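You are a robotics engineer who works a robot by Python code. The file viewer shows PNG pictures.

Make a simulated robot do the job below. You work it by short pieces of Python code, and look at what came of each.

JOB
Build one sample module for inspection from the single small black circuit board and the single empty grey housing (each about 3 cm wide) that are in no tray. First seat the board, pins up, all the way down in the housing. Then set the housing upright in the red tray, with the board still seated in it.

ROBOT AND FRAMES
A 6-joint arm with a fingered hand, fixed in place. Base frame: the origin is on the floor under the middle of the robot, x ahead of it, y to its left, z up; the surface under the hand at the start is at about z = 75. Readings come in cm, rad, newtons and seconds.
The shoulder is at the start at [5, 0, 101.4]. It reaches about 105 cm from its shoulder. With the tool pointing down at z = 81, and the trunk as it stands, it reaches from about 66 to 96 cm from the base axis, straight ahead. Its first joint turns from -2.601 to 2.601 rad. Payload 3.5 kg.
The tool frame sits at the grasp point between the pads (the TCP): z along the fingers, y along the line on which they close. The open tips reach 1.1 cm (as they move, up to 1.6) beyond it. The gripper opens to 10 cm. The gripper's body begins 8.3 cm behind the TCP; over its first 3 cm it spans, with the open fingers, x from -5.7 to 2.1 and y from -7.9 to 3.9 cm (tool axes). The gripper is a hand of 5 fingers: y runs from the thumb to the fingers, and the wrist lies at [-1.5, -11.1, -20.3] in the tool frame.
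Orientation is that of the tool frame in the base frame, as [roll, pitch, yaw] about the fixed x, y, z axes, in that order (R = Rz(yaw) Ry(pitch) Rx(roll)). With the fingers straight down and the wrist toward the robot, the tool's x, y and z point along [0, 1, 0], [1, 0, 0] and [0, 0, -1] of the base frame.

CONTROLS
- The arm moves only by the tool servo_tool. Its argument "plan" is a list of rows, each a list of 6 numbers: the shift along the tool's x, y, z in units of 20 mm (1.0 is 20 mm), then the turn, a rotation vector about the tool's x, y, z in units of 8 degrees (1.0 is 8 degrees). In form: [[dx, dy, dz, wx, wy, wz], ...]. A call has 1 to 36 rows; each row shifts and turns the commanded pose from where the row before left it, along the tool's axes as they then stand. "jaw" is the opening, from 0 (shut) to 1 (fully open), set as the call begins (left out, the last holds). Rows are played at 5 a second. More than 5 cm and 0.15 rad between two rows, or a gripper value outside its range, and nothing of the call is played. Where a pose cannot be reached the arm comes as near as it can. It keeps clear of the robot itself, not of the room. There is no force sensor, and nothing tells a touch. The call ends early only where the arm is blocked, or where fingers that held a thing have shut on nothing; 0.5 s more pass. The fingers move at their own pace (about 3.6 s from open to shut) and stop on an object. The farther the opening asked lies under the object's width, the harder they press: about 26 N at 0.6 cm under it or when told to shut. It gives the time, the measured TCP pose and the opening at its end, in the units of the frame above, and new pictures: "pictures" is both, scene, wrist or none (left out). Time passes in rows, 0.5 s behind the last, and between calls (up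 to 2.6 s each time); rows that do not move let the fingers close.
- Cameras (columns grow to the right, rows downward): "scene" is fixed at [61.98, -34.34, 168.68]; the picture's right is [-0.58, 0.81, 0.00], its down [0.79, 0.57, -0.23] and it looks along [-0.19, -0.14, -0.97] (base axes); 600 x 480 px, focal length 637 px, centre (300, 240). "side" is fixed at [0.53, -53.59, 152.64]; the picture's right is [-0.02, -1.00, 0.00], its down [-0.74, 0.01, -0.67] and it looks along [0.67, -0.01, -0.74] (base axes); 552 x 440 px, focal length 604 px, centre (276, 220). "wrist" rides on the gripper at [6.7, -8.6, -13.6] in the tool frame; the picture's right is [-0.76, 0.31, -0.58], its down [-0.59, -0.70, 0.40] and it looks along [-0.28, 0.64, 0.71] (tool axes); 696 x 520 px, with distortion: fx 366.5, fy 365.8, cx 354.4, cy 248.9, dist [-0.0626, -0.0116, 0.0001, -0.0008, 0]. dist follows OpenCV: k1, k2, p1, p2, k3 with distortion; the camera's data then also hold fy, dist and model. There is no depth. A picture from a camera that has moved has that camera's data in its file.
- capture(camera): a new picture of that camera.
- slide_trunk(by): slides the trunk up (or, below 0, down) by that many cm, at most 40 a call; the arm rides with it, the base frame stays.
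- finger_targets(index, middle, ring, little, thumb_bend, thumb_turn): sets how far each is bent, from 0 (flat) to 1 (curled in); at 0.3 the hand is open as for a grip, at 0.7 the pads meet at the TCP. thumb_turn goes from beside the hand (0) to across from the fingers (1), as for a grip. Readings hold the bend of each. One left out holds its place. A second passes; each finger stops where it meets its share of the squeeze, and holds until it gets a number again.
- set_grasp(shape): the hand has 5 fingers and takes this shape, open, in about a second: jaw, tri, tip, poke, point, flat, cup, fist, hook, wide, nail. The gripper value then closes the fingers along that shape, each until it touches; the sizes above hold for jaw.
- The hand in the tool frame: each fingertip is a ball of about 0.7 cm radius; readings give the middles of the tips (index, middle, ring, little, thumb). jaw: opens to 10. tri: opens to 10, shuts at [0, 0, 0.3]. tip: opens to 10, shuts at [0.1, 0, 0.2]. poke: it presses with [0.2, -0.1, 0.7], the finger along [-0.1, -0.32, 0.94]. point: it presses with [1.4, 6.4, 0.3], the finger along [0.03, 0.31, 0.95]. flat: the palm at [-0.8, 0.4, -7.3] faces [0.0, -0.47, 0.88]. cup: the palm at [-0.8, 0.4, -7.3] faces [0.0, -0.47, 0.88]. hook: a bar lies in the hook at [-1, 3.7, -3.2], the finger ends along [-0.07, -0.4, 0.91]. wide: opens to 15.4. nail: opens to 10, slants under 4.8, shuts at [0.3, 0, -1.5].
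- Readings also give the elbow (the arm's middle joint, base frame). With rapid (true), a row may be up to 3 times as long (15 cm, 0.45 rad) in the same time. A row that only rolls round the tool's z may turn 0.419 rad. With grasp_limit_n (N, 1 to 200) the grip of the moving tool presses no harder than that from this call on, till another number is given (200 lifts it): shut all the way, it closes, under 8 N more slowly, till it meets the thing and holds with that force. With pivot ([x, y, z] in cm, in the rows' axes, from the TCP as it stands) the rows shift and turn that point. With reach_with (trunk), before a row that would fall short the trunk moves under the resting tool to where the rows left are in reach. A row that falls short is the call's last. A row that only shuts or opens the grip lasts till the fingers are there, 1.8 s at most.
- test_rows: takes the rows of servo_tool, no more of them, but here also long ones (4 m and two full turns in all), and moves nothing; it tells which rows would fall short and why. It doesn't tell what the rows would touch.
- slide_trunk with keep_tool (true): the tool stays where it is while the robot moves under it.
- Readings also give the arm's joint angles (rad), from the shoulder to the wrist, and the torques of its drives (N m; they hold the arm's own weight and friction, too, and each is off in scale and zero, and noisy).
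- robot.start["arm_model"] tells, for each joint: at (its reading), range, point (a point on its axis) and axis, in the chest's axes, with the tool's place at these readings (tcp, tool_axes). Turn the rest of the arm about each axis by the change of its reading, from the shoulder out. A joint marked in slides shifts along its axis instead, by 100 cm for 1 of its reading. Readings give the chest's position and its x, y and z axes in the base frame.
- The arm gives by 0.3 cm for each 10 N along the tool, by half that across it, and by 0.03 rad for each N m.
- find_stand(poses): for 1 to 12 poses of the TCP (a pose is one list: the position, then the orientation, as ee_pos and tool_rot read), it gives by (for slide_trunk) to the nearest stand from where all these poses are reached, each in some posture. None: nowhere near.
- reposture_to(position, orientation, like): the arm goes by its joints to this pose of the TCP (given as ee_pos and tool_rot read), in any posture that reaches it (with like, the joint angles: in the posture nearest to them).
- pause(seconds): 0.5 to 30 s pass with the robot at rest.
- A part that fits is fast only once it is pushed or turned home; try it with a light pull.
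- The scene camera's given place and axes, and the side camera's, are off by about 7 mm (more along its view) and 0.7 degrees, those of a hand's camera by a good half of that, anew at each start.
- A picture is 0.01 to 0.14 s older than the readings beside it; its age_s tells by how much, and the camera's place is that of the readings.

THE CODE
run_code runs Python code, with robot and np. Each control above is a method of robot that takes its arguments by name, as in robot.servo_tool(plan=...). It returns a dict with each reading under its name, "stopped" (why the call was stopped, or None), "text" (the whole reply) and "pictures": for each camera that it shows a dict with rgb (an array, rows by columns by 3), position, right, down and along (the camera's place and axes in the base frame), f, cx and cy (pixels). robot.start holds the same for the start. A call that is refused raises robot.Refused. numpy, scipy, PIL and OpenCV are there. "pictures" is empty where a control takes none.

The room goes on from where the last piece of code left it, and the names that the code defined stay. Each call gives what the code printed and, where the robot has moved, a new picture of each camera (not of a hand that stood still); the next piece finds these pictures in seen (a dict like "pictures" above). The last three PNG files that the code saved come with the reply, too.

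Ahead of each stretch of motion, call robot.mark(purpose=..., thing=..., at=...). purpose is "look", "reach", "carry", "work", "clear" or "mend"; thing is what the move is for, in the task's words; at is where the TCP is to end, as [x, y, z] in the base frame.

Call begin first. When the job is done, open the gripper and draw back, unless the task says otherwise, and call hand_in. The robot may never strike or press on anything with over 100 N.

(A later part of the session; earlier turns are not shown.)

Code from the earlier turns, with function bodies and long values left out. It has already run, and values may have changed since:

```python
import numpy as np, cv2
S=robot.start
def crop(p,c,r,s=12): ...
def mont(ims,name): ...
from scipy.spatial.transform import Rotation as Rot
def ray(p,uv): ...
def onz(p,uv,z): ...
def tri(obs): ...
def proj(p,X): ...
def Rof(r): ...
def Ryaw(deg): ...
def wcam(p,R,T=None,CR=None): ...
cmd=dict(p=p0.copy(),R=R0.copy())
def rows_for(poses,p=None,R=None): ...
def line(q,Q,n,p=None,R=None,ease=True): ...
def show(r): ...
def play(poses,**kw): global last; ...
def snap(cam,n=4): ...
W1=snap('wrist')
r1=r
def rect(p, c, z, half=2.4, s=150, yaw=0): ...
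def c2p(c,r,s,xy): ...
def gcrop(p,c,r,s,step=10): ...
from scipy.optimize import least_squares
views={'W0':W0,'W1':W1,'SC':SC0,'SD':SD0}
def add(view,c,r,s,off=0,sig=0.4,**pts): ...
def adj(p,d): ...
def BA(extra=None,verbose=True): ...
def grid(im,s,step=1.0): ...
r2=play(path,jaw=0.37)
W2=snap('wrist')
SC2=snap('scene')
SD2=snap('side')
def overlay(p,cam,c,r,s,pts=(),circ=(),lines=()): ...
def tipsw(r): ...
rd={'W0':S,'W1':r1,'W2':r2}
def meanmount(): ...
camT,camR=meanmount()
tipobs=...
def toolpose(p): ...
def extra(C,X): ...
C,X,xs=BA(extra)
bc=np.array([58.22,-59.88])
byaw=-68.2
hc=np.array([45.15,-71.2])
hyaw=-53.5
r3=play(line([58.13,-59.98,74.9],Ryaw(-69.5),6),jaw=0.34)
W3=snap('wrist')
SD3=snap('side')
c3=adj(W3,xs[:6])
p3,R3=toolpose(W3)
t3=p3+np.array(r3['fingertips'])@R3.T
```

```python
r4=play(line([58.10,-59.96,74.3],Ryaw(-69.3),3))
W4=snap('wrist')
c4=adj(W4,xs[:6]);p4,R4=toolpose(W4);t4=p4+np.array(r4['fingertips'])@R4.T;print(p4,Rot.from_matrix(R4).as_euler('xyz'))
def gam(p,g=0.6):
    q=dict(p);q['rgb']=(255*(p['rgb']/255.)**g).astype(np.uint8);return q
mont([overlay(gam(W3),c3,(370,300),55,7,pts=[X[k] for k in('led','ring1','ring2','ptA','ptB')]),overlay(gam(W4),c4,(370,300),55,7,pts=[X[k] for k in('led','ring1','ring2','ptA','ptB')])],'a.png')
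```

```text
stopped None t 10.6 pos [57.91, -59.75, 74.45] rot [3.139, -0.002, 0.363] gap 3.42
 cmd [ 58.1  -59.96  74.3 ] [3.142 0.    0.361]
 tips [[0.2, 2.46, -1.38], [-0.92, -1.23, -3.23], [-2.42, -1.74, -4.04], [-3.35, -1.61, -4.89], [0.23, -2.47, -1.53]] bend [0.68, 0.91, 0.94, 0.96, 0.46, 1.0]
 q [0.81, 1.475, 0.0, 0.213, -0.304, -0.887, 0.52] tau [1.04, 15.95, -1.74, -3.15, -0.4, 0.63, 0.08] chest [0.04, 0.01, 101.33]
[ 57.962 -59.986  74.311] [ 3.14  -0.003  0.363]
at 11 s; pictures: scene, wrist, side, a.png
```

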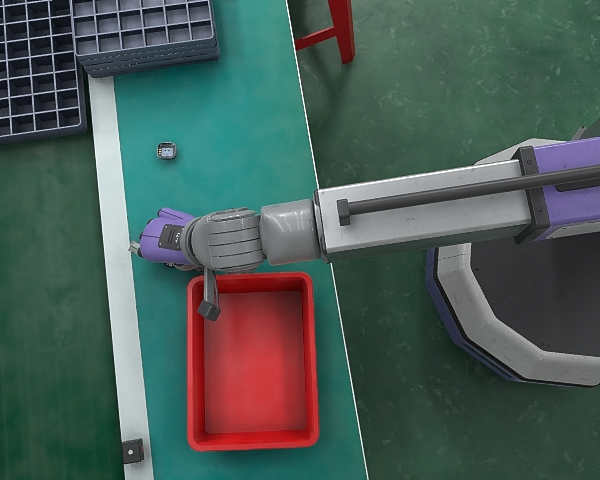

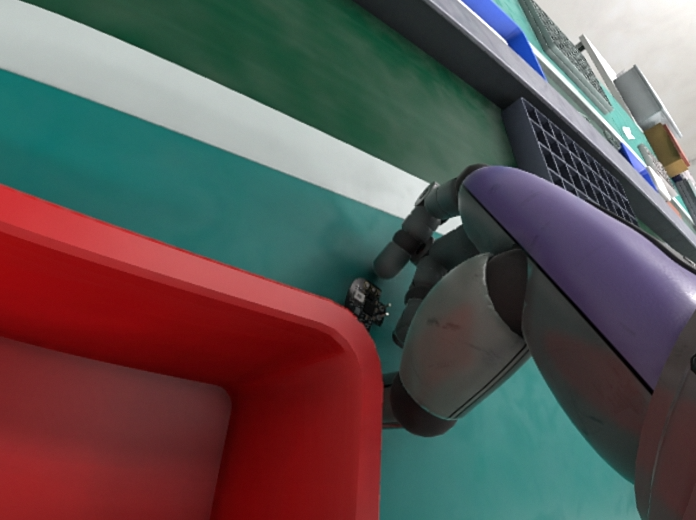

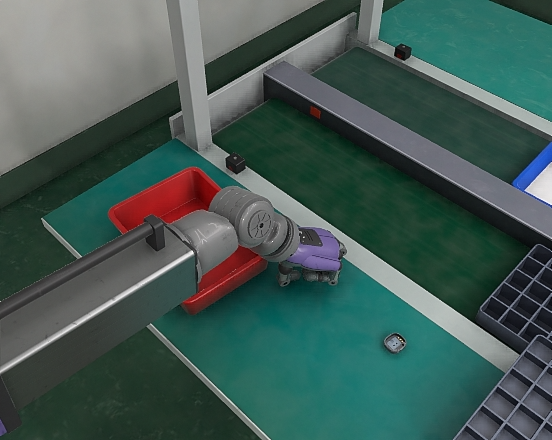

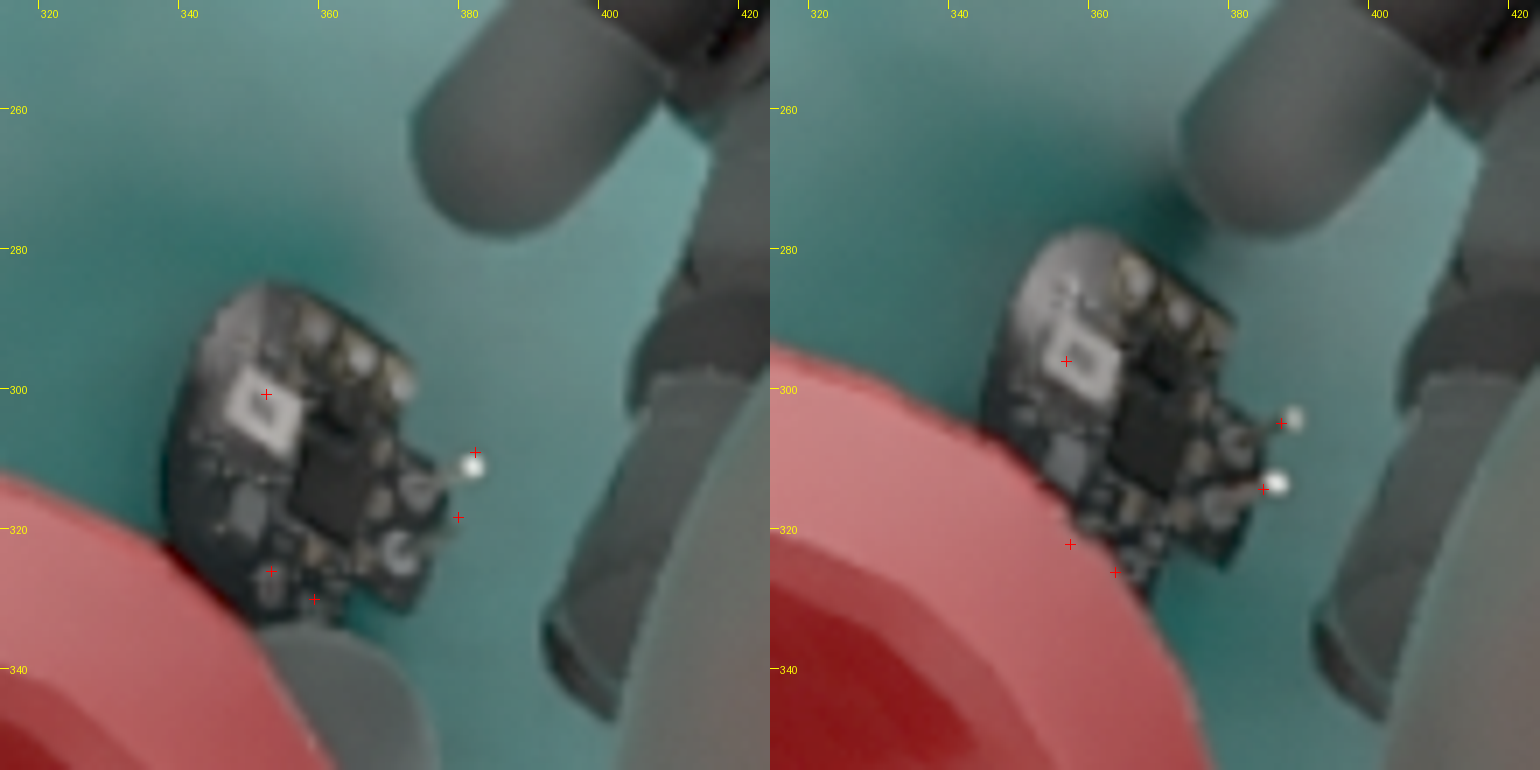

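```python
q=np.array([58.10,-59.96,74.22]);Q=cmd['R']
r5=play([(q,Q)]*5,jaw=0,grasp_limit_n=5)
W5=snap('wrist')
c5=adj(W5,xs[:6]);p5,R5=toolpose(W5);print(p5,Rot.from_matrix(R5).as_euler('xyz'));print(r5['text'])
mont([overlay(gam(W4),c4,(370,300),55,7),overlay(gam(W5),c5,(370,300),55,7,pts=[X[k] for k in('led','ring1','ring2','ptA','ptB')])],'a.png')
```

```text
stopped None t 12.8 pos [57.91, -59.78, 74.4] rot [3.139, -0.002, 0.363] gap 1.75
 cmd [ 58.1  -59.96  74.22] [3.142 0.    0.361]
 tips [[0.28, 1.55, -1.41], [-0.9, -1.57, -4.25], [-2.32, -1.94, -5.04], [-3.22, -1.74, -5.81], [0.32, -1.74, -1.56]] bend [0.74, 0.98, 0.99, 1.0, 0.47, 1.0]
 q [0.81, 1.475, 0.0, 0.213, -0.304, -0.887, 0.52] tau [0.4, 16.03, -1.62, -2.62, -0.38, 0.51, 0.11] chest [0.04, 0.01, 101.32]
[ 57.962 -60.018  74.261] [ 3.14  -0.003  0.363]
t: 12.8
ee_pos: [57.91, -59.78, 74.4]
tool_rot: [3.139, -0.002, 0.363]
finger_gap: 1.75
shape: nail
bend: [0.74, 0.98, 0.99, 1.0, 0.47, 1.0]
fingertips: [[0.28, 1.55, -1.41], [-0.9, -1.57, -4.25], [-2.32, -1.94, -5.04], [-3.22, -1.74, -5.81], [0.32, -1.74, -1.56]]
joint angles: [0.81, 1.475, 0.0, 0.213, -0.304, -0.887, 0.52]
joint torques: [0.4, 16.03, -1.62, -2.62, -0.38, 0.51, 0.11]
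elbow: [45.53, -42.72, 95.37]
joints allow a turn about the tool's z of: [1.396, -1.745]
trunk travel left (down, up): [-50.9, 20.1]
chest position: [0.04, 0.01, 101.32]
chest axes: [[1.0, 0.0, -0.0005], [0.0, 1.0, 0.0005], [0.0005, -0.0005, 1.0]]
at 13 s; pictures: scene, wrist, side, a.png
```

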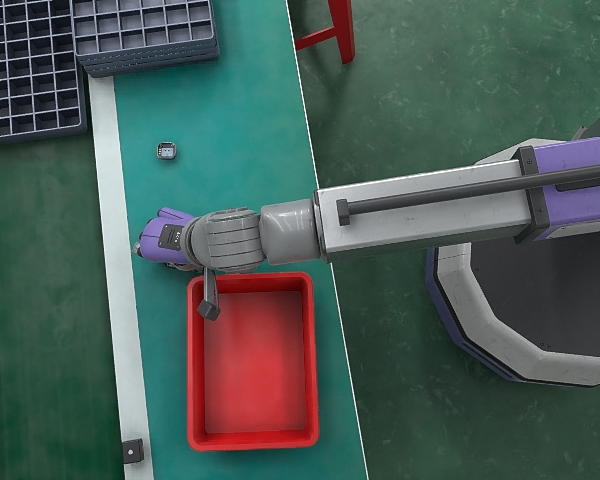

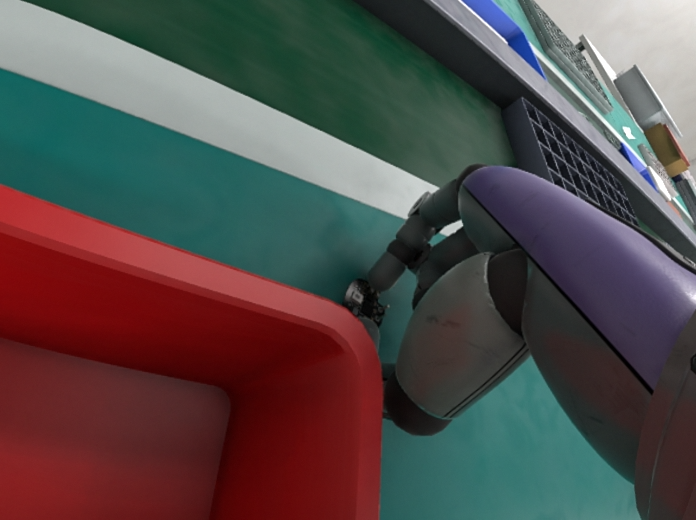

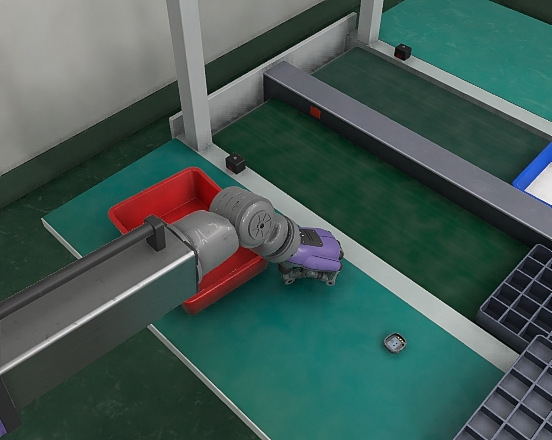

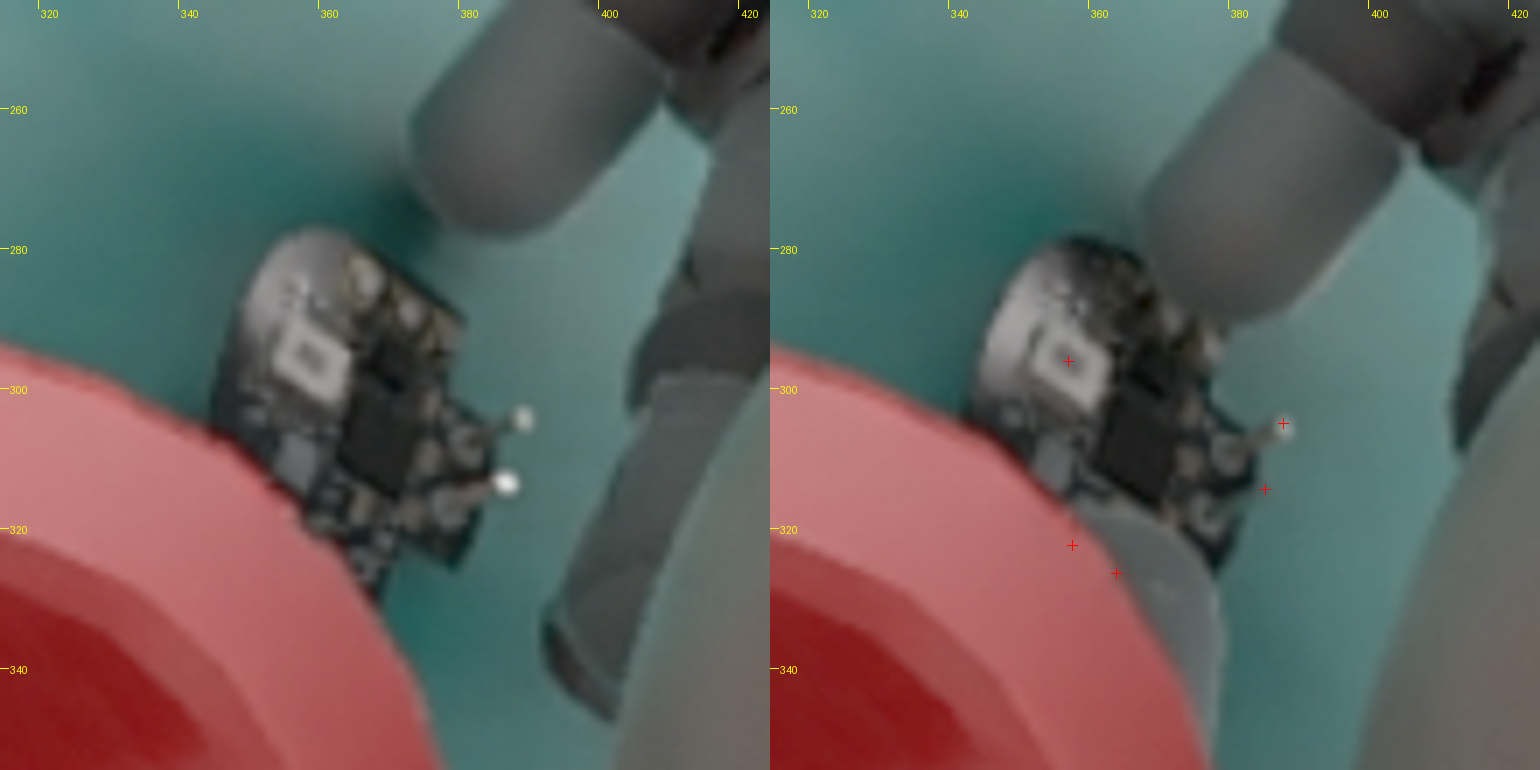

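```python
robot.mark(purpose='carry',thing='black circuit board',at=[58.1,-59.96,77.4])
r6=play(line([58.10,-59.96,77.4],cmd['R'],4,ease=False))
W6=snap('wrist');SD6=snap('side')
c6=adj(W6,xs[:6]);p6,R6=toolpose(W6);print(p6,Rot.from_matrix(R6).as_euler('xyz'))
mont([overlay(gam(W5),c5,(370,300),55,7),overlay(gam(W6),c6,(370,300),55,7)],'a.png')
```

```text
stopped None t 14.1 pos [58.02, -59.77, 77.22] rot [3.139, -0.002, 0.363] gap 1.74
 cmd [ 58.1  -59.96  77.4 ] [3.142 0.    0.361]
 tips [[0.28, 1.55, -1.41], [-0.8, -1.5, -4.61], [-2.29, -1.97, -5.2], [-3.18, -1.81, -6.05], [0.32, -1.74, -1.56]] bend [0.73, 1.0, 1.0, 1.0, 0.47, 1.0]
 q [0.808, 1.517, 0.0, 0.211, -0.295, -0.927, 0.506] tau [-0.46, 17.99, -1.55, -1.82, -0.43, 0.69, 0.19] chest [0.05, 0.0, 101.32]
[ 57.972 -59.883  77.176] [ 3.141 -0.002  0.363]
at 14 s; pictures: scene, wrist, side, a.png
```

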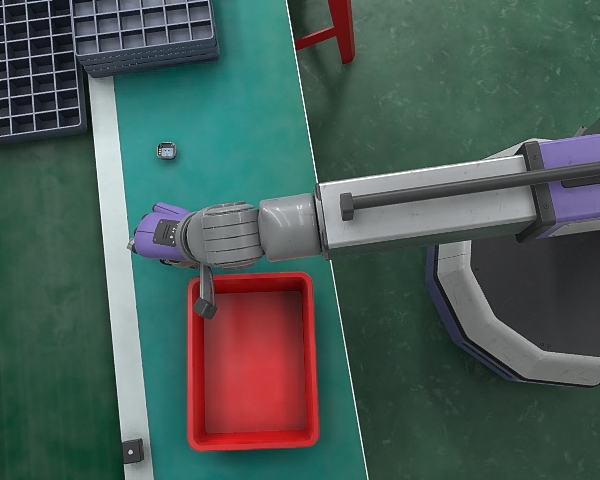

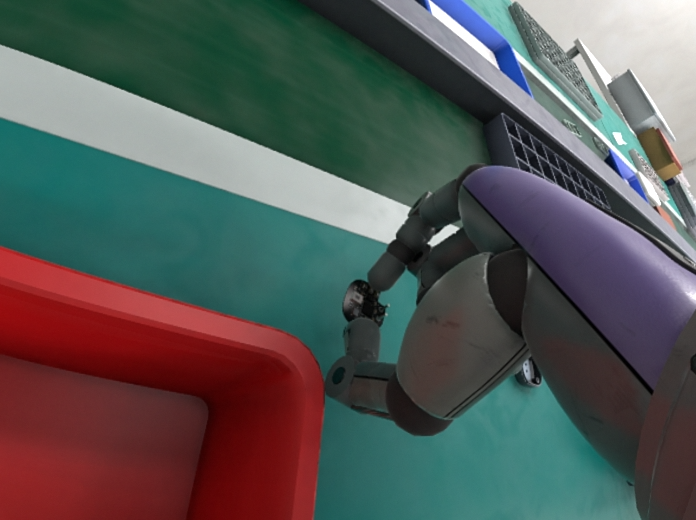

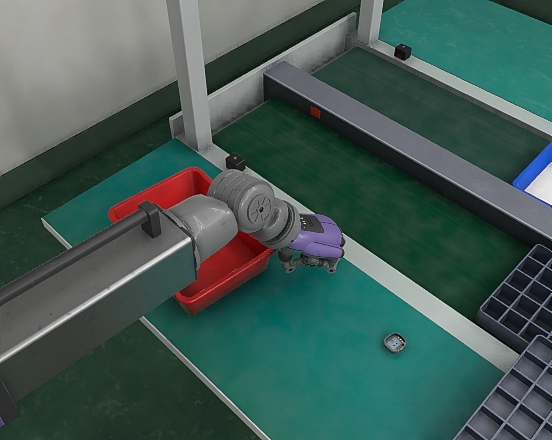

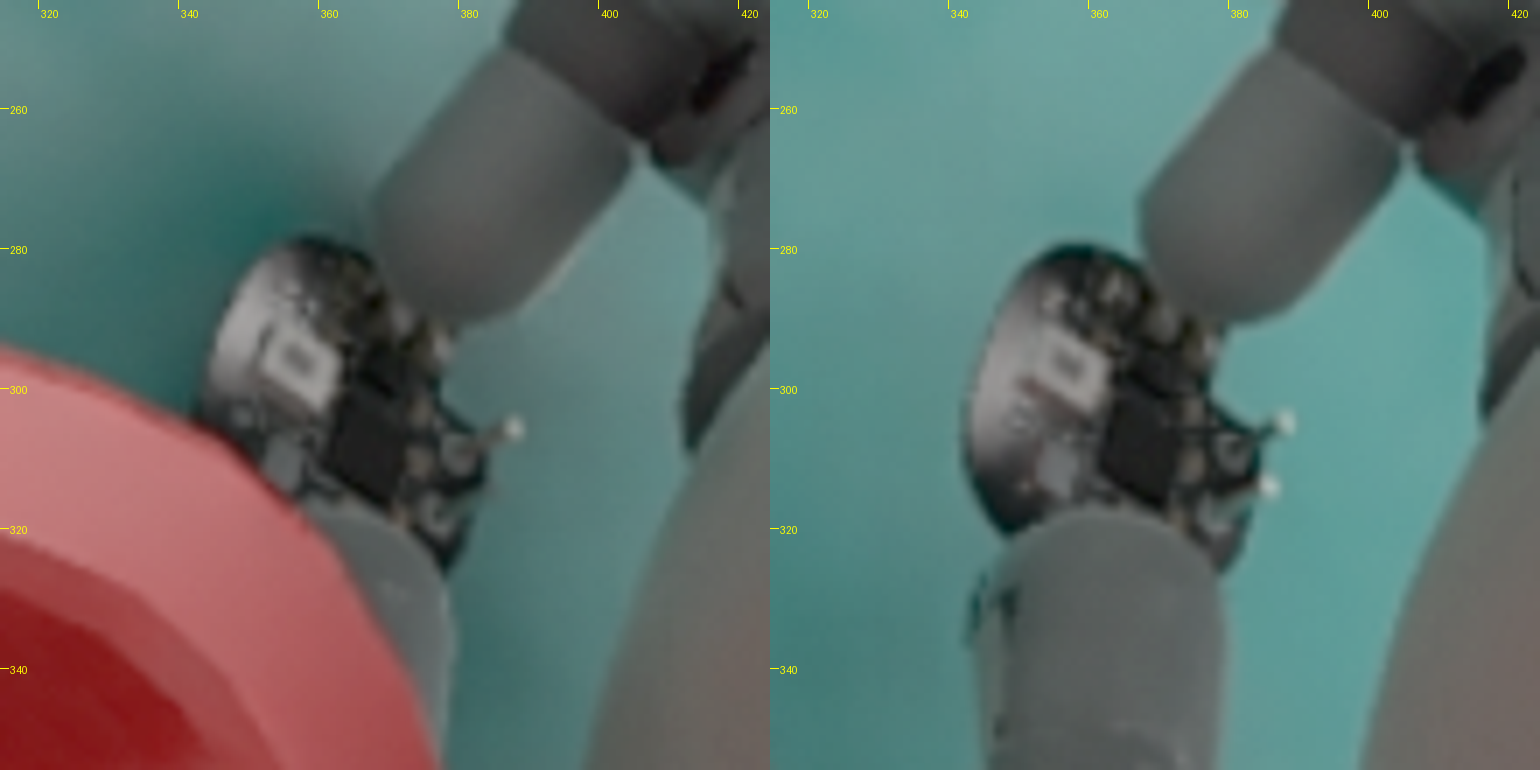

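```python
Rh=Ryaw(-54.5);tg=np.array([45.16,-71.19,0])-Rh@np.array([0.2,-0.07,0]);tg[2]=78.9;print(tg)
robot.mark(purpose='carry',thing='black circuit board',at=[float(tg[0]),float(tg[1]),75.3])
r7=play(line(tg,Rh,12))
W7=snap('wrist',8);SD7=snap('side');SC7=snap('scene')
c7=adj(W7,xs[:6]);p7,R7=toolpose(W7);print(p7,Rot.from_matrix(R7).as_euler('xyz'))
overlay(gam(W7,.7),c7,(342,318),55,12,pts=[X[k] for k in('hA','hB','c2')]).save('a.png')
```

```text
[ 45.038 -71.363  78.9  ]
stopped None t 16.9 pos [44.96, -71.34, 79.09] rot [-3.139, 0.006, 0.617] gap 1.68
 cmd [ 45.038 -71.363  78.9  ] [3.142 0.    0.62 ]
 tips [[0.33, 1.46, -1.49], [-0.8, -1.5, -4.61], [-2.29, -1.97, -5.2], [-3.18, -1.81, -6.05], [0.27, -1.7, -1.57]] bend [0.74, 1.0, 1.0, 1.0, 0.47, 1.0]
 q [1.096, 1.543, 0.0, 0.229, 0.105, -0.904, -0.18] tau [-0.2, 17.85, -1.65, -1.29, -0.05, 0.94, 0.18] chest [0.01, -0.03, 101.32]
[ 44.931 -71.366  79.017] [3.141 0.003 0.615]
at 17 s; pictures: scene, wrist, side, a.png
```

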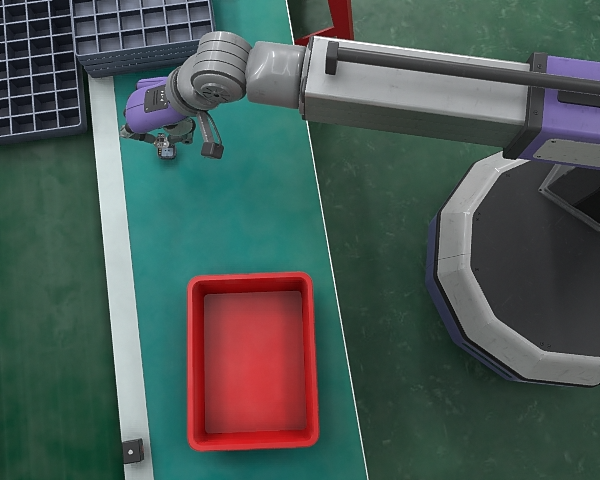

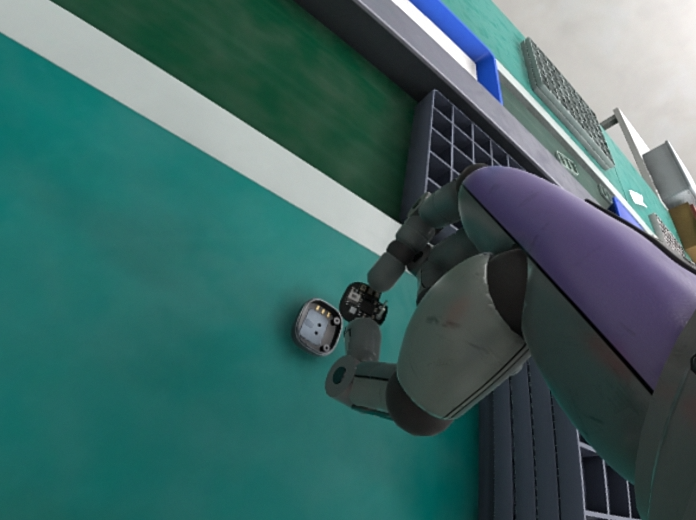

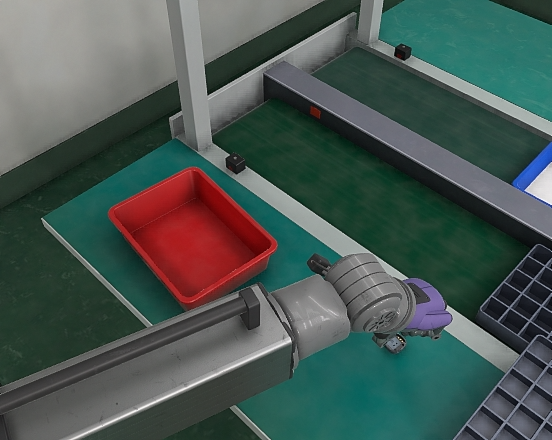

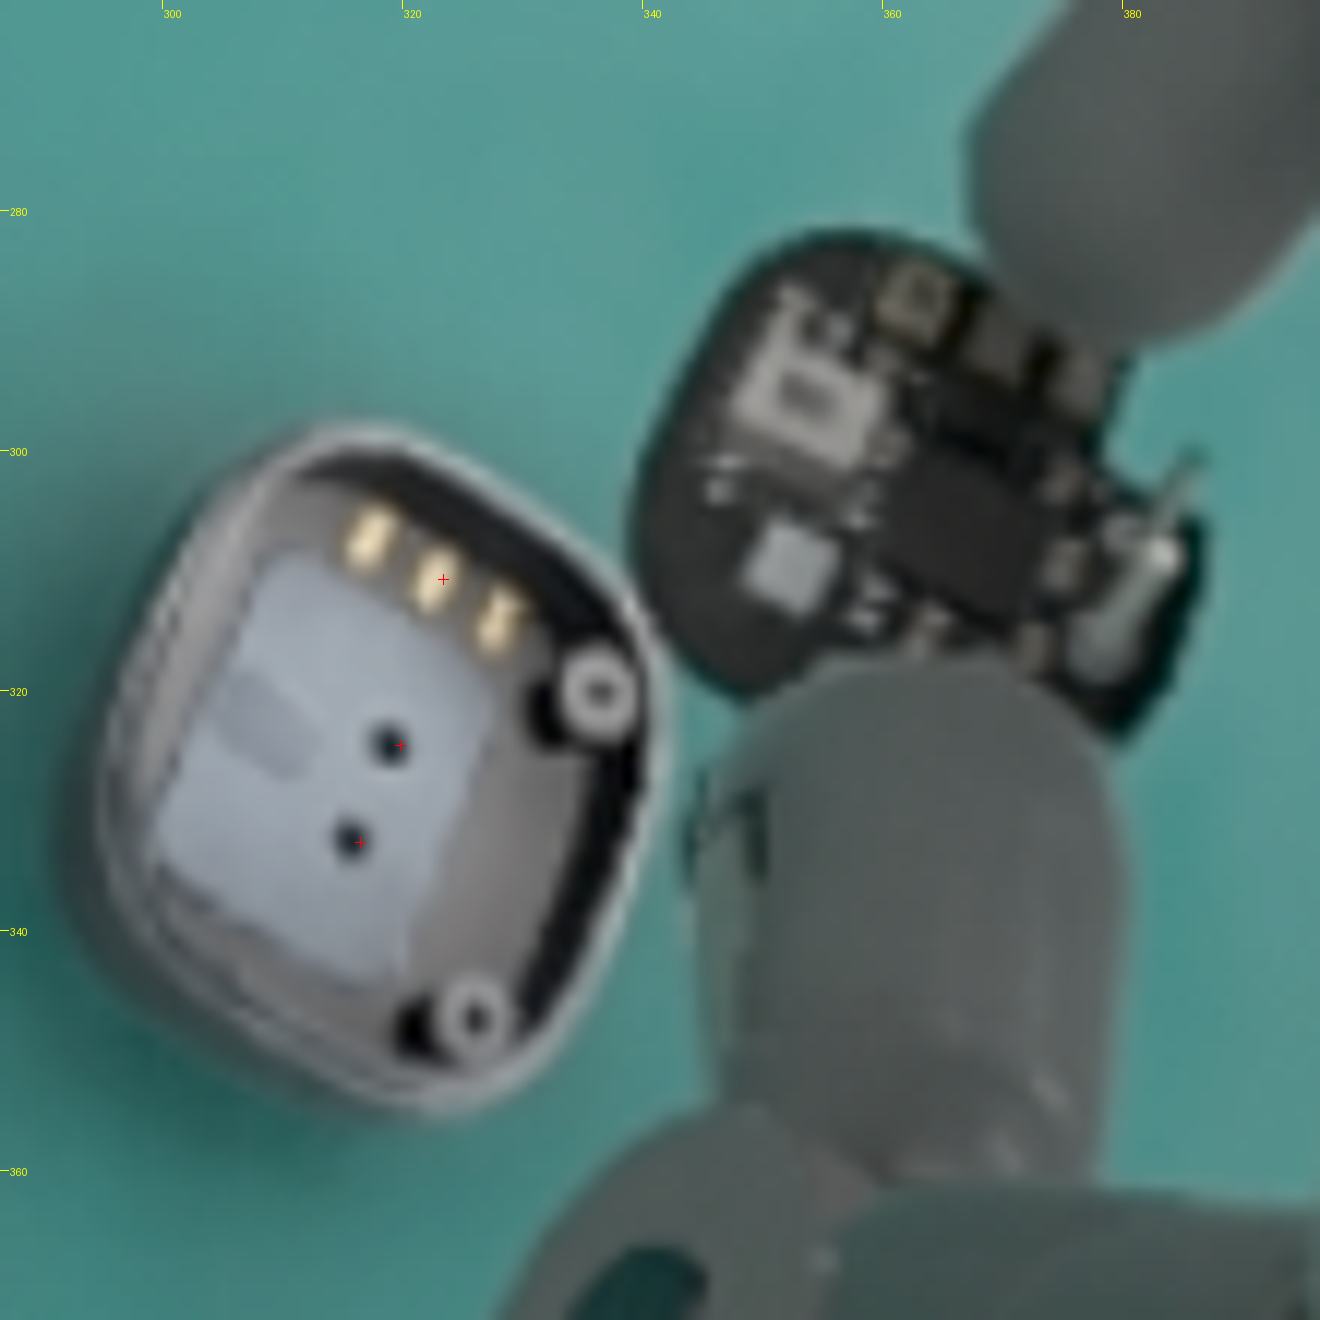

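```python
Rb0=Ryaw(byaw);ob=np.array([*bc,75.30])+Rb0@np.array([0.04,0.01,0])
BM={k:Rb0.T@(X[k]-ob) for k in('led','ring1','ring2','pinA','pinB','ptA','ptB','xtal')};print(BM)
def rp(x,y,z=0): return np.array([-(x-391)/230-0.04,-(y-391)/230-0.01,z])
BO=np.array([rp(*a) for a in[(515,108),(450,100),(380,99),(300,103),(240,115),(190,143),(155,190),(133,260),(122,340),(121,420),(128,510),(148,580),(185,632),(240,663),(310,675),(380,677),(450,675),(515,667),(515,524),(628,522),(638,450),(641,388),(638,320),(628,254),(515,252),(515,108)]])
BM['tabA']=rp(628,254);BM['tabB']=rp(628,522);BM['s1']=rp(283,172,-.03);BM['s2']=rp(373,172,-.03);BM['s3']=rp(462,172,-.03)
camtool=adj(wcam(np.zeros(3),np.eye(3)),xs[:6])
def fitboard(pts,c,r,s,prior=np.array([.2,-.1,-.95]),ps=.15,off=0):
    def f(x):
        R=Rot.from_rotvec(x[3:]).as_matrix()
        return np.concatenate([(proj(camtool,x[:3]+R@BM[k])[0]-c2p(c,r,s,(xy[0]-off,xy[1])))/.4 for k,xy in pts.items()]+[(x[:3]-prior)/ps])
    s_=least_squares(f,np.r_[prior,0,0,0]);sd=np.sqrt(np.diag(np.linalg.inv(s_.jac.T@s_.jac)))
    print('pos',s_.x[:3],'rot deg',np.degrees(s_.x[3:]),'sd',sd[:3],np.degrees(sd[3:]),'cost',2*s_.cost);return s_.x[:3],Rot.from_rotvec(s_.x[3:]).as_matrix()
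tb6,Rb6=fitboard(dict(led=(1068,365),xtal=(1056,472),pinA=(1231,458),pinB=(1214,519),ptA=(1284,423),ptB=(1268,485)),(370,300),55,7,off=770)
tb,Rb=fitboard(dict(led=(806,396),xtal=(791,569),pinB=(1105,645),ptB=(1163,555),ptA=(1193,460),s1=(917,303),tabA=(1205,522),tabB=(1122,742)),(342,318),55,12)
def bl(t,R): return [(t+BO@R.T,'yellow')]+[(t+np.array([BM['pin'+k],BM['pt'+k]])@R.T,'red') for k in'AB']
W7b=snap('wrist',4)
mont([overlay(gam(W6),camtool,(365,305),35,11,lines=bl(tb6,Rb6)),overlay(gam(W7b),camtool,(365,305),35,11,lines=bl(tb,Rb))],'a.png')
mont([gcrop(gam(SC7),(166,143),25,14),gcrop(gam(SD7),(393,338),25,14)],'b.png')
```

```text
{'led': array([ 0.65 , -0.002, -0.232]), 'ring1': array([ 0.054, -0.994,  0.003]), 'ring2': array([-0.312, -0.996, -0.014]), 'pinA': array([-0.802,  0.277, -0.068]), 'pinB': array([-0.812, -0.235, -0.051]), 'ptA': array([-0.786,  0.281, -0.67 ]), 'ptB': array([-0.801, -0.243, -0.672]), 'xtal': array([ 0.418, -0.65 , -0.076])}
pos [ 0.256 -0.005 -0.954] rot deg [ 4.608 -3.171  0.071] sd [0.054 0.068 0.093] [1.597 1.244 0.897] cost 1.4549224870248412
pos [ 0.25   0.121 -0.808] rot deg [  6.998 -19.371   5.034] sd [0.044 0.057 0.078] [0.971 0.949 0.664] cost 17.33393418775311
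at 17 s; pictures: a.png, b.png
```

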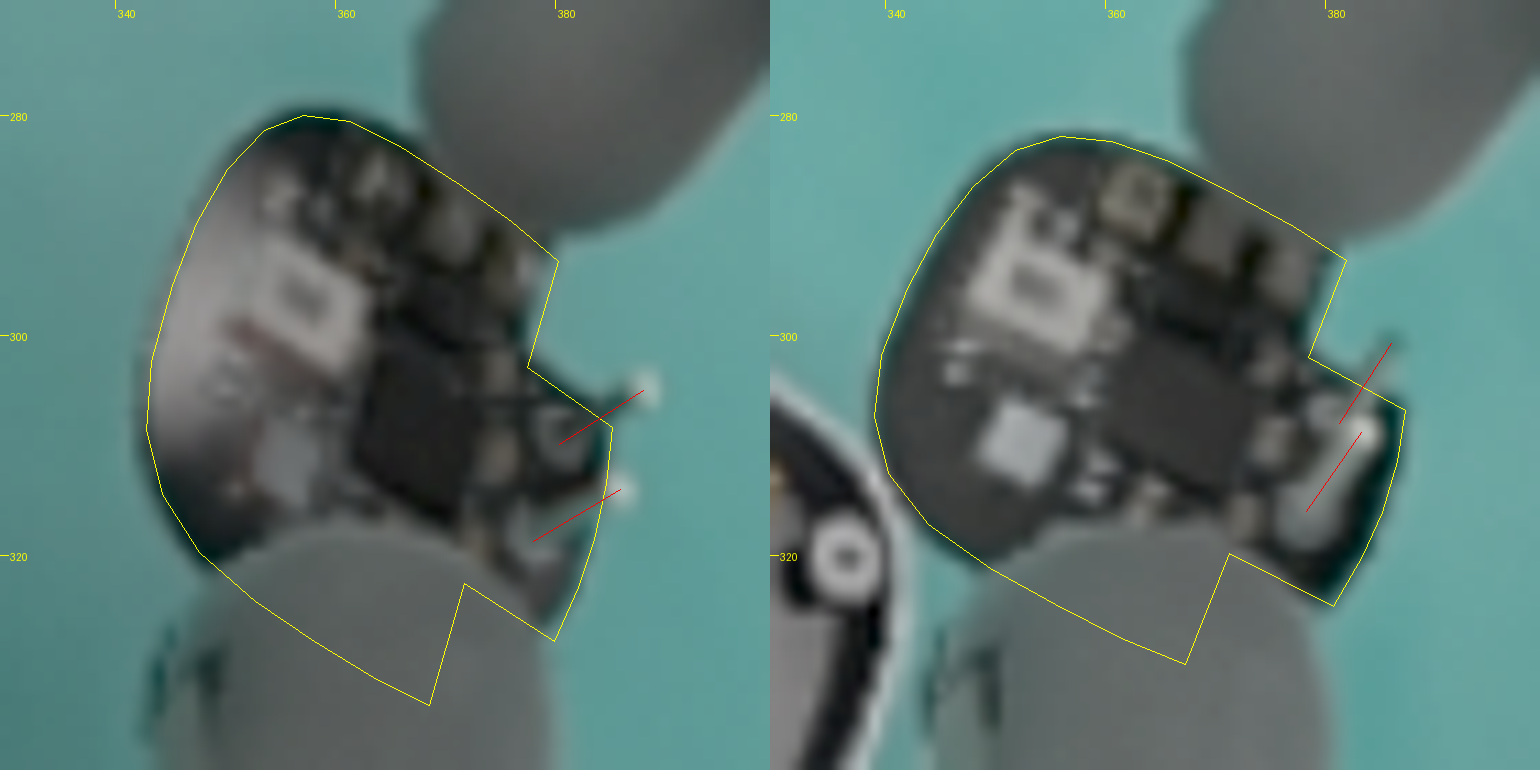

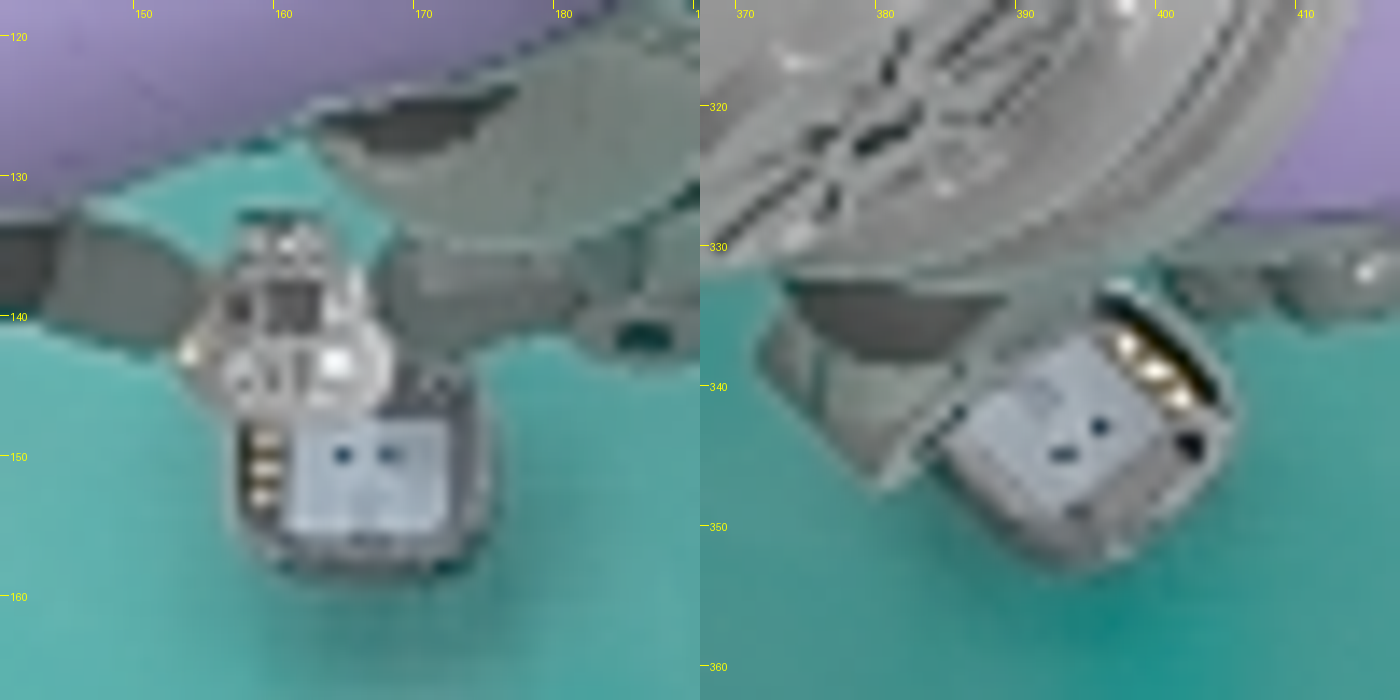

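```python
mont([gcrop(gam(W7),(450,140),50,8),gcrop(gam(W7),(590,460),55,7)],'a.png')
mont([gcrop(gam(W1),(590,460),55,7),gcrop(gam(SC7),(150,40),55,7)],'b.png')
mont([grid(rect(gam(dict(c7,rgb=W7['rgb'])),hc,z,half=1.9,s=200,yaw=hyaw),200,.5) for z in(76,75.46)],'c.png')
```

```text
at 17 s; pictures: a.png, b.png, c.png
```

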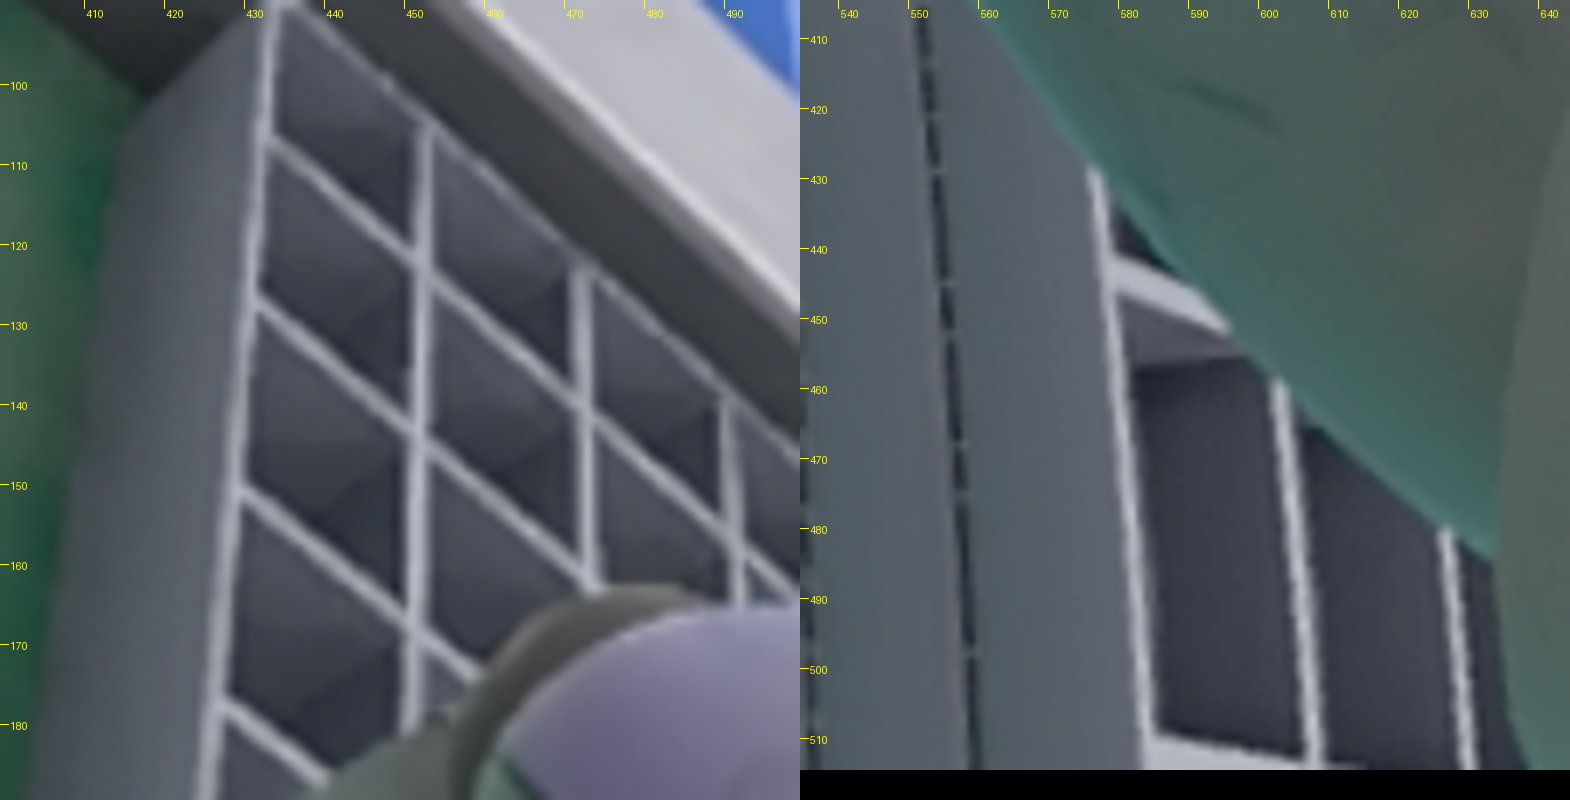

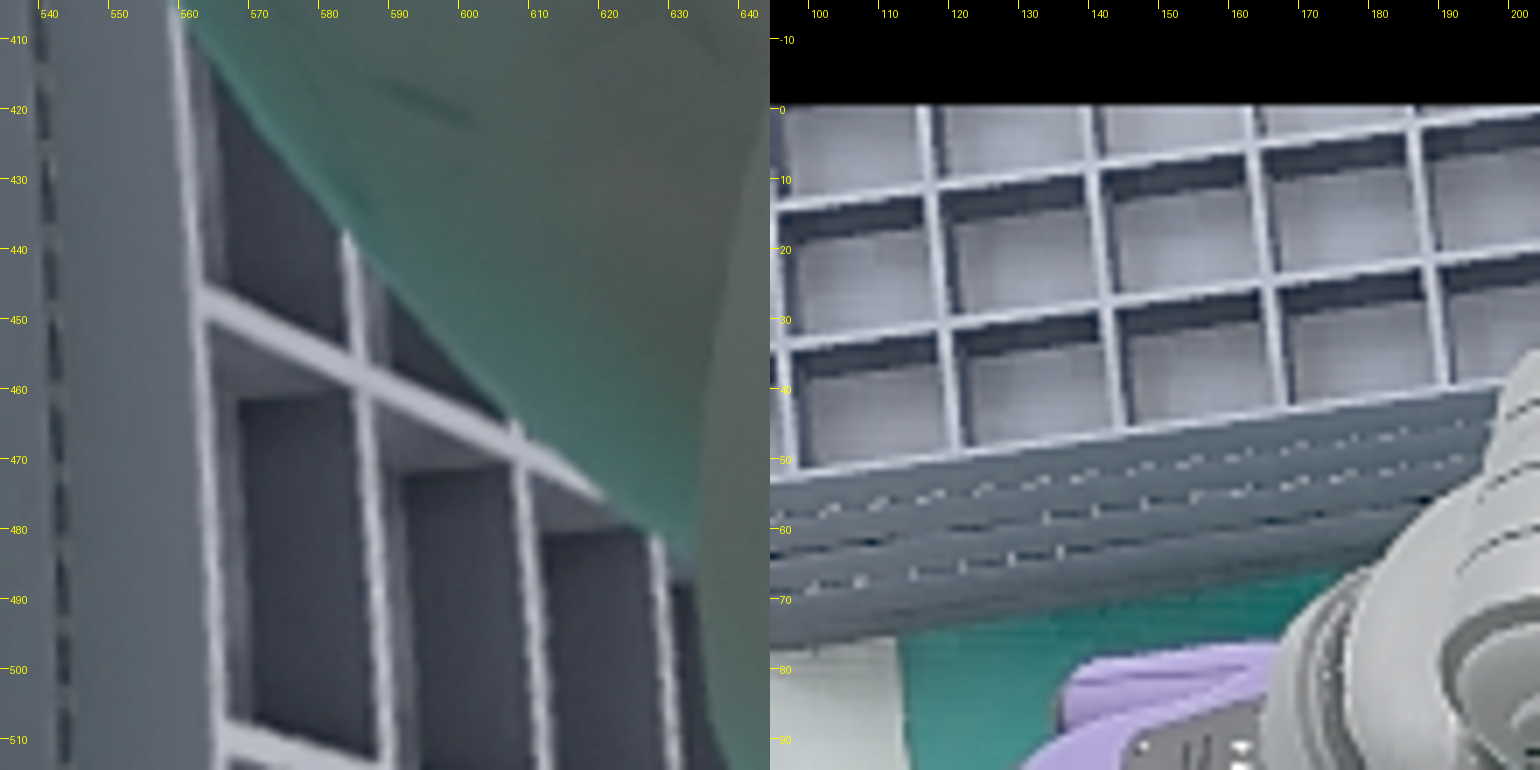

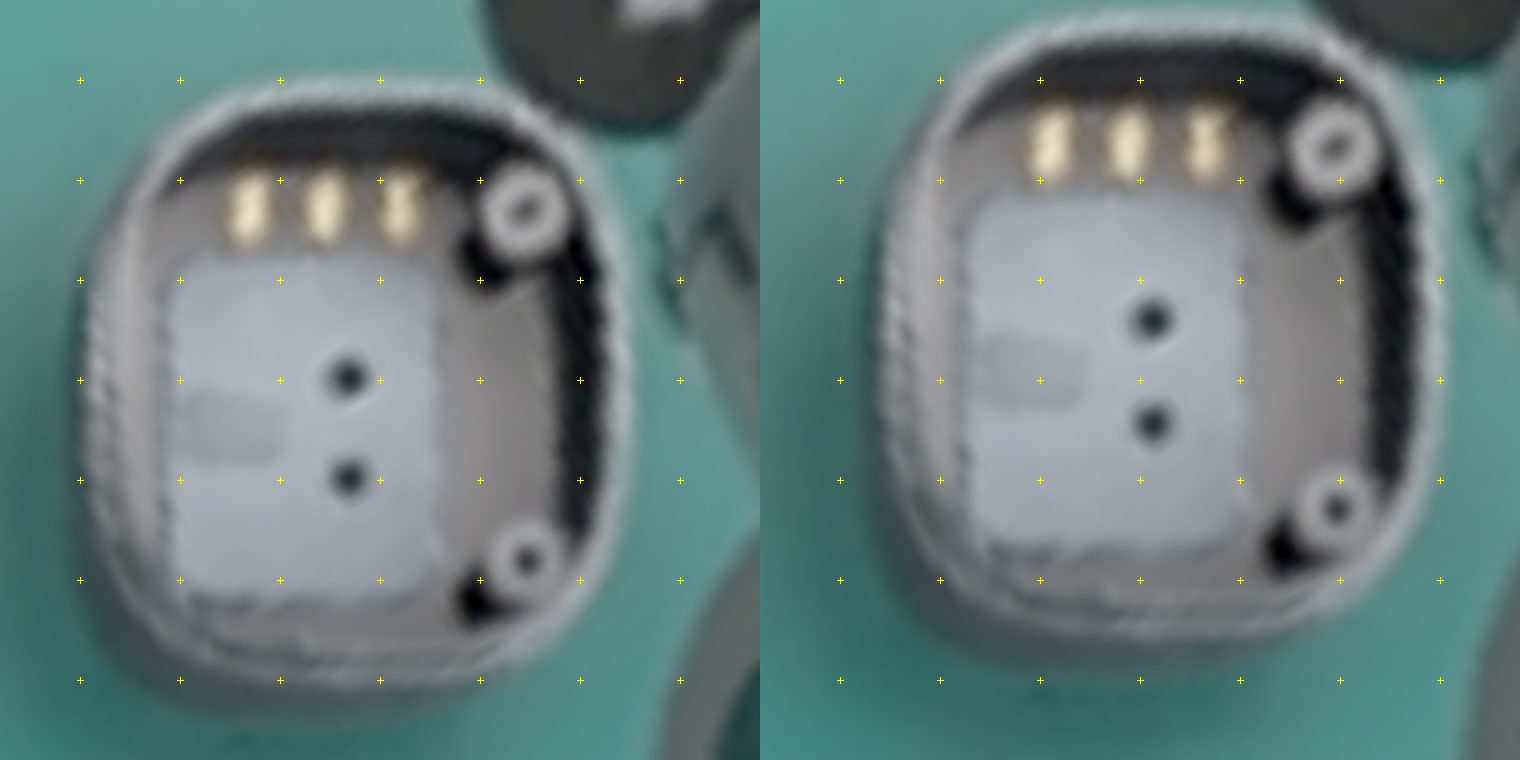

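```python
views['W7']=W7
add('W7',(342,318),55,12,hA=(388,745),hB=(351,839),c2=(433,580),postA=(599,691),postB=(475,1019))
add('W7',(450,140),50,8,g40=(264,138),g41=(422,268),g30=(252,298),g31=(419,437),g20=(237,485),g21=(414,630))
for xy in[(955,450),(1122,429),(1284,408),(1445,387)]:
    print(tri([(C['W1'],c2p((590,460),55,7,(200,299))),(C['SC'],c2p((150,40),55,7,(xy[0]-770,xy[1])))]))
```

```text
(array([ 34.741, -82.714,  81.445]), [np.float64(3.4505481017265773), np.float64(3.450548101726558)])
(array([ 33.626, -81.176,  81.545]), [np.float64(1.6984862590835443), np.float64(1.6984862590835434)])
(array([ 32.816, -79.214,  82.17 ]), [np.float64(0.008046298502741536), np.float64(0.0080462985027398)])
(array([ 32.296, -76.861,  83.279]), [np.float64(1.6412217477116453), np.float64(1.641221747711631)])
at 17 s; pictures: none, as the robot has not moved
```

```python
add('W1',(590,460),55,7,sig=.6,k0=(200,299),k1=(361,374),m0=(219,735));add('W7',(590,460),55,7,800,sig=.6,k0=(1108,270),m0=(1149,749))
add('SC',(150,40),55,7,770,k0=(1284,410),k1=(1268,283),m0=(1445,388))
C,X,xs=BA(extra)
camtool=adj(wcam(np.zeros(3),np.eye(3)),xs[:6])
def truetool(c):
    A=np.stack([c[a] for a in('right','down','along')],1);At=np.stack([camtool[a] for a in('right','down','along')],1)
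    R=Rot.from_matrix(A@At.T).as_matrix();return c['position']-R@camtool['position'],R
for v in('W1','W2','W7'):
    p,R=truetool(C[v]);print(v,p,Rot.from_matrix(R).as_euler('xyz'))
mont([grid(rect(C[v],bc,X['ring1'][2],half=1.7,s=230,yaw=byaw),230,.5) for v in('W1','W2')],'a.png')
mont([crop(SC7,(161,140),14,28),crop(gam(W7,.55),(363,304),28,14)],'b.png')
```

```text
cost 35.52542139386111 96
mount [-0.332  0.107 -0.697] [-0.203 -0.066 -0.183] [0.063 0.059 0.114] [0.111 0.127 0.116]
sc [ 0.166  0.283 -0.761] [-0.549  0.319 -0.256] sd [0.14  0.42  0.494] [-0.288 -0.259 -0.253]
box [ 82.709 -47.131  77.665] [0.166 0.116 0.237] [0.1, 0.1, 0.1]
g11 [ 50.262 -88.75   76.88 ] [0.076 0.15  0.165] [0.1, 0.1, 0.2]
g21 [ 52.782 -91.319  76.838] [0.075 0.154 0.151] [0.1, 0.1, 0.1, 0.1]
g31 [ 55.342 -93.865  76.85 ] [0.085 0.176 0.159] [0.0, 0.2, 0.2, 0.3]
g41 [ 57.872 -96.289  76.926] [0.097 0.219 0.166] [0.4, 0.2, 0.1, 0.2]
g12 [ 47.951 -91.098  76.81 ] [0.078 0.158 0.166] [0.2, 0.2, 0.1]
g22 [ 50.503 -93.659  76.793] [0.083 0.167 0.17 ] [0.2, 0.1, 0.1]
g40 [ 59.765 -93.871  77.057] [0.098 0.202 0.16 ] [0.4, 0.3, 0.7, 0.2]
g30 [ 57.408 -91.71   76.905] [0.15  0.379 0.244] [0.2, 0.1, 0.0]
g20 [ 54.892 -89.186  76.894] [0.073 0.148 0.148] [0.2, 0.2, 0.3, 0.2, 0.3]
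hA [ 45.259 -71.509  75.471] [0.046 0.107 0.149] [0.1, 0.1, 0.2, 0.1, 0.1]
hB [ 44.945 -71.091  75.476] [0.046 0.105 0.149] [0.0, 0.1, 0.2, 0.2, 0.0]
postA [ 45.057 -71.991  76.488] [0.056 1.227 1.623] [0.1, 0.1]
postB [ 44.006 -70.864  76.121] [0.097 0.748 1.104] [0.1, 0.1]
c2 [ 45.874 -72.131  75.484] [0.046 0.11  0.152] [0.1, 0.3, 0.2, 0.1]
led [ 58.86  -59.626  75.542] [0.049 0.078 0.108] [0.1, 0.5, 0.2, 0.1, 0.2]
ring1 [ 57.938 -58.928  75.306] [0.05  0.077 0.107] [0.0, 0.0]
ring2 [ 57.598 -59.062  75.323] [0.05  0.077 0.107] [0.0, 0.0]
pinA [ 57.616 -60.425  75.376] [0.049 0.077 0.107] [0.1, 0.1]
pinB [ 57.416 -59.954  75.359] [0.049 0.077 0.107] [0.1, 0.1]
ptA [ 57.632 -60.424  75.978] [0.049 0.077 0.106] [0.1, 0.1]
ptB [ 57.424 -59.943  75.98 ] [0.049 0.077 0.105] [0.0, 0.0]
xtal [ 58.404 -59.112  75.385] [0.05  0.078 0.108] [0.1, 0.1]
k0 [ 32.842 -79.183  82.159] [0.088 0.142 0.125] [0.3, 0.2, 0.1]
k1 [ 30.668 -81.417  82.08 ] [0.097 0.15  0.134] [0.1, 0.1]
m0 [ 30.393 -76.736  82.132] [0.1   0.134 0.125] [0.2, 0.2, 0.1]
W1 [ 45.497 -69.456  80.948] [ 3.139 -0.002  0.664]
W2 [ 58.126 -60.152  78.226] [-3.136 -0.001  0.373]
W7 [ 44.916 -71.377  79.038] [3.142 0.003 0.614]
at 17 s; pictures: a.png, b.png
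```

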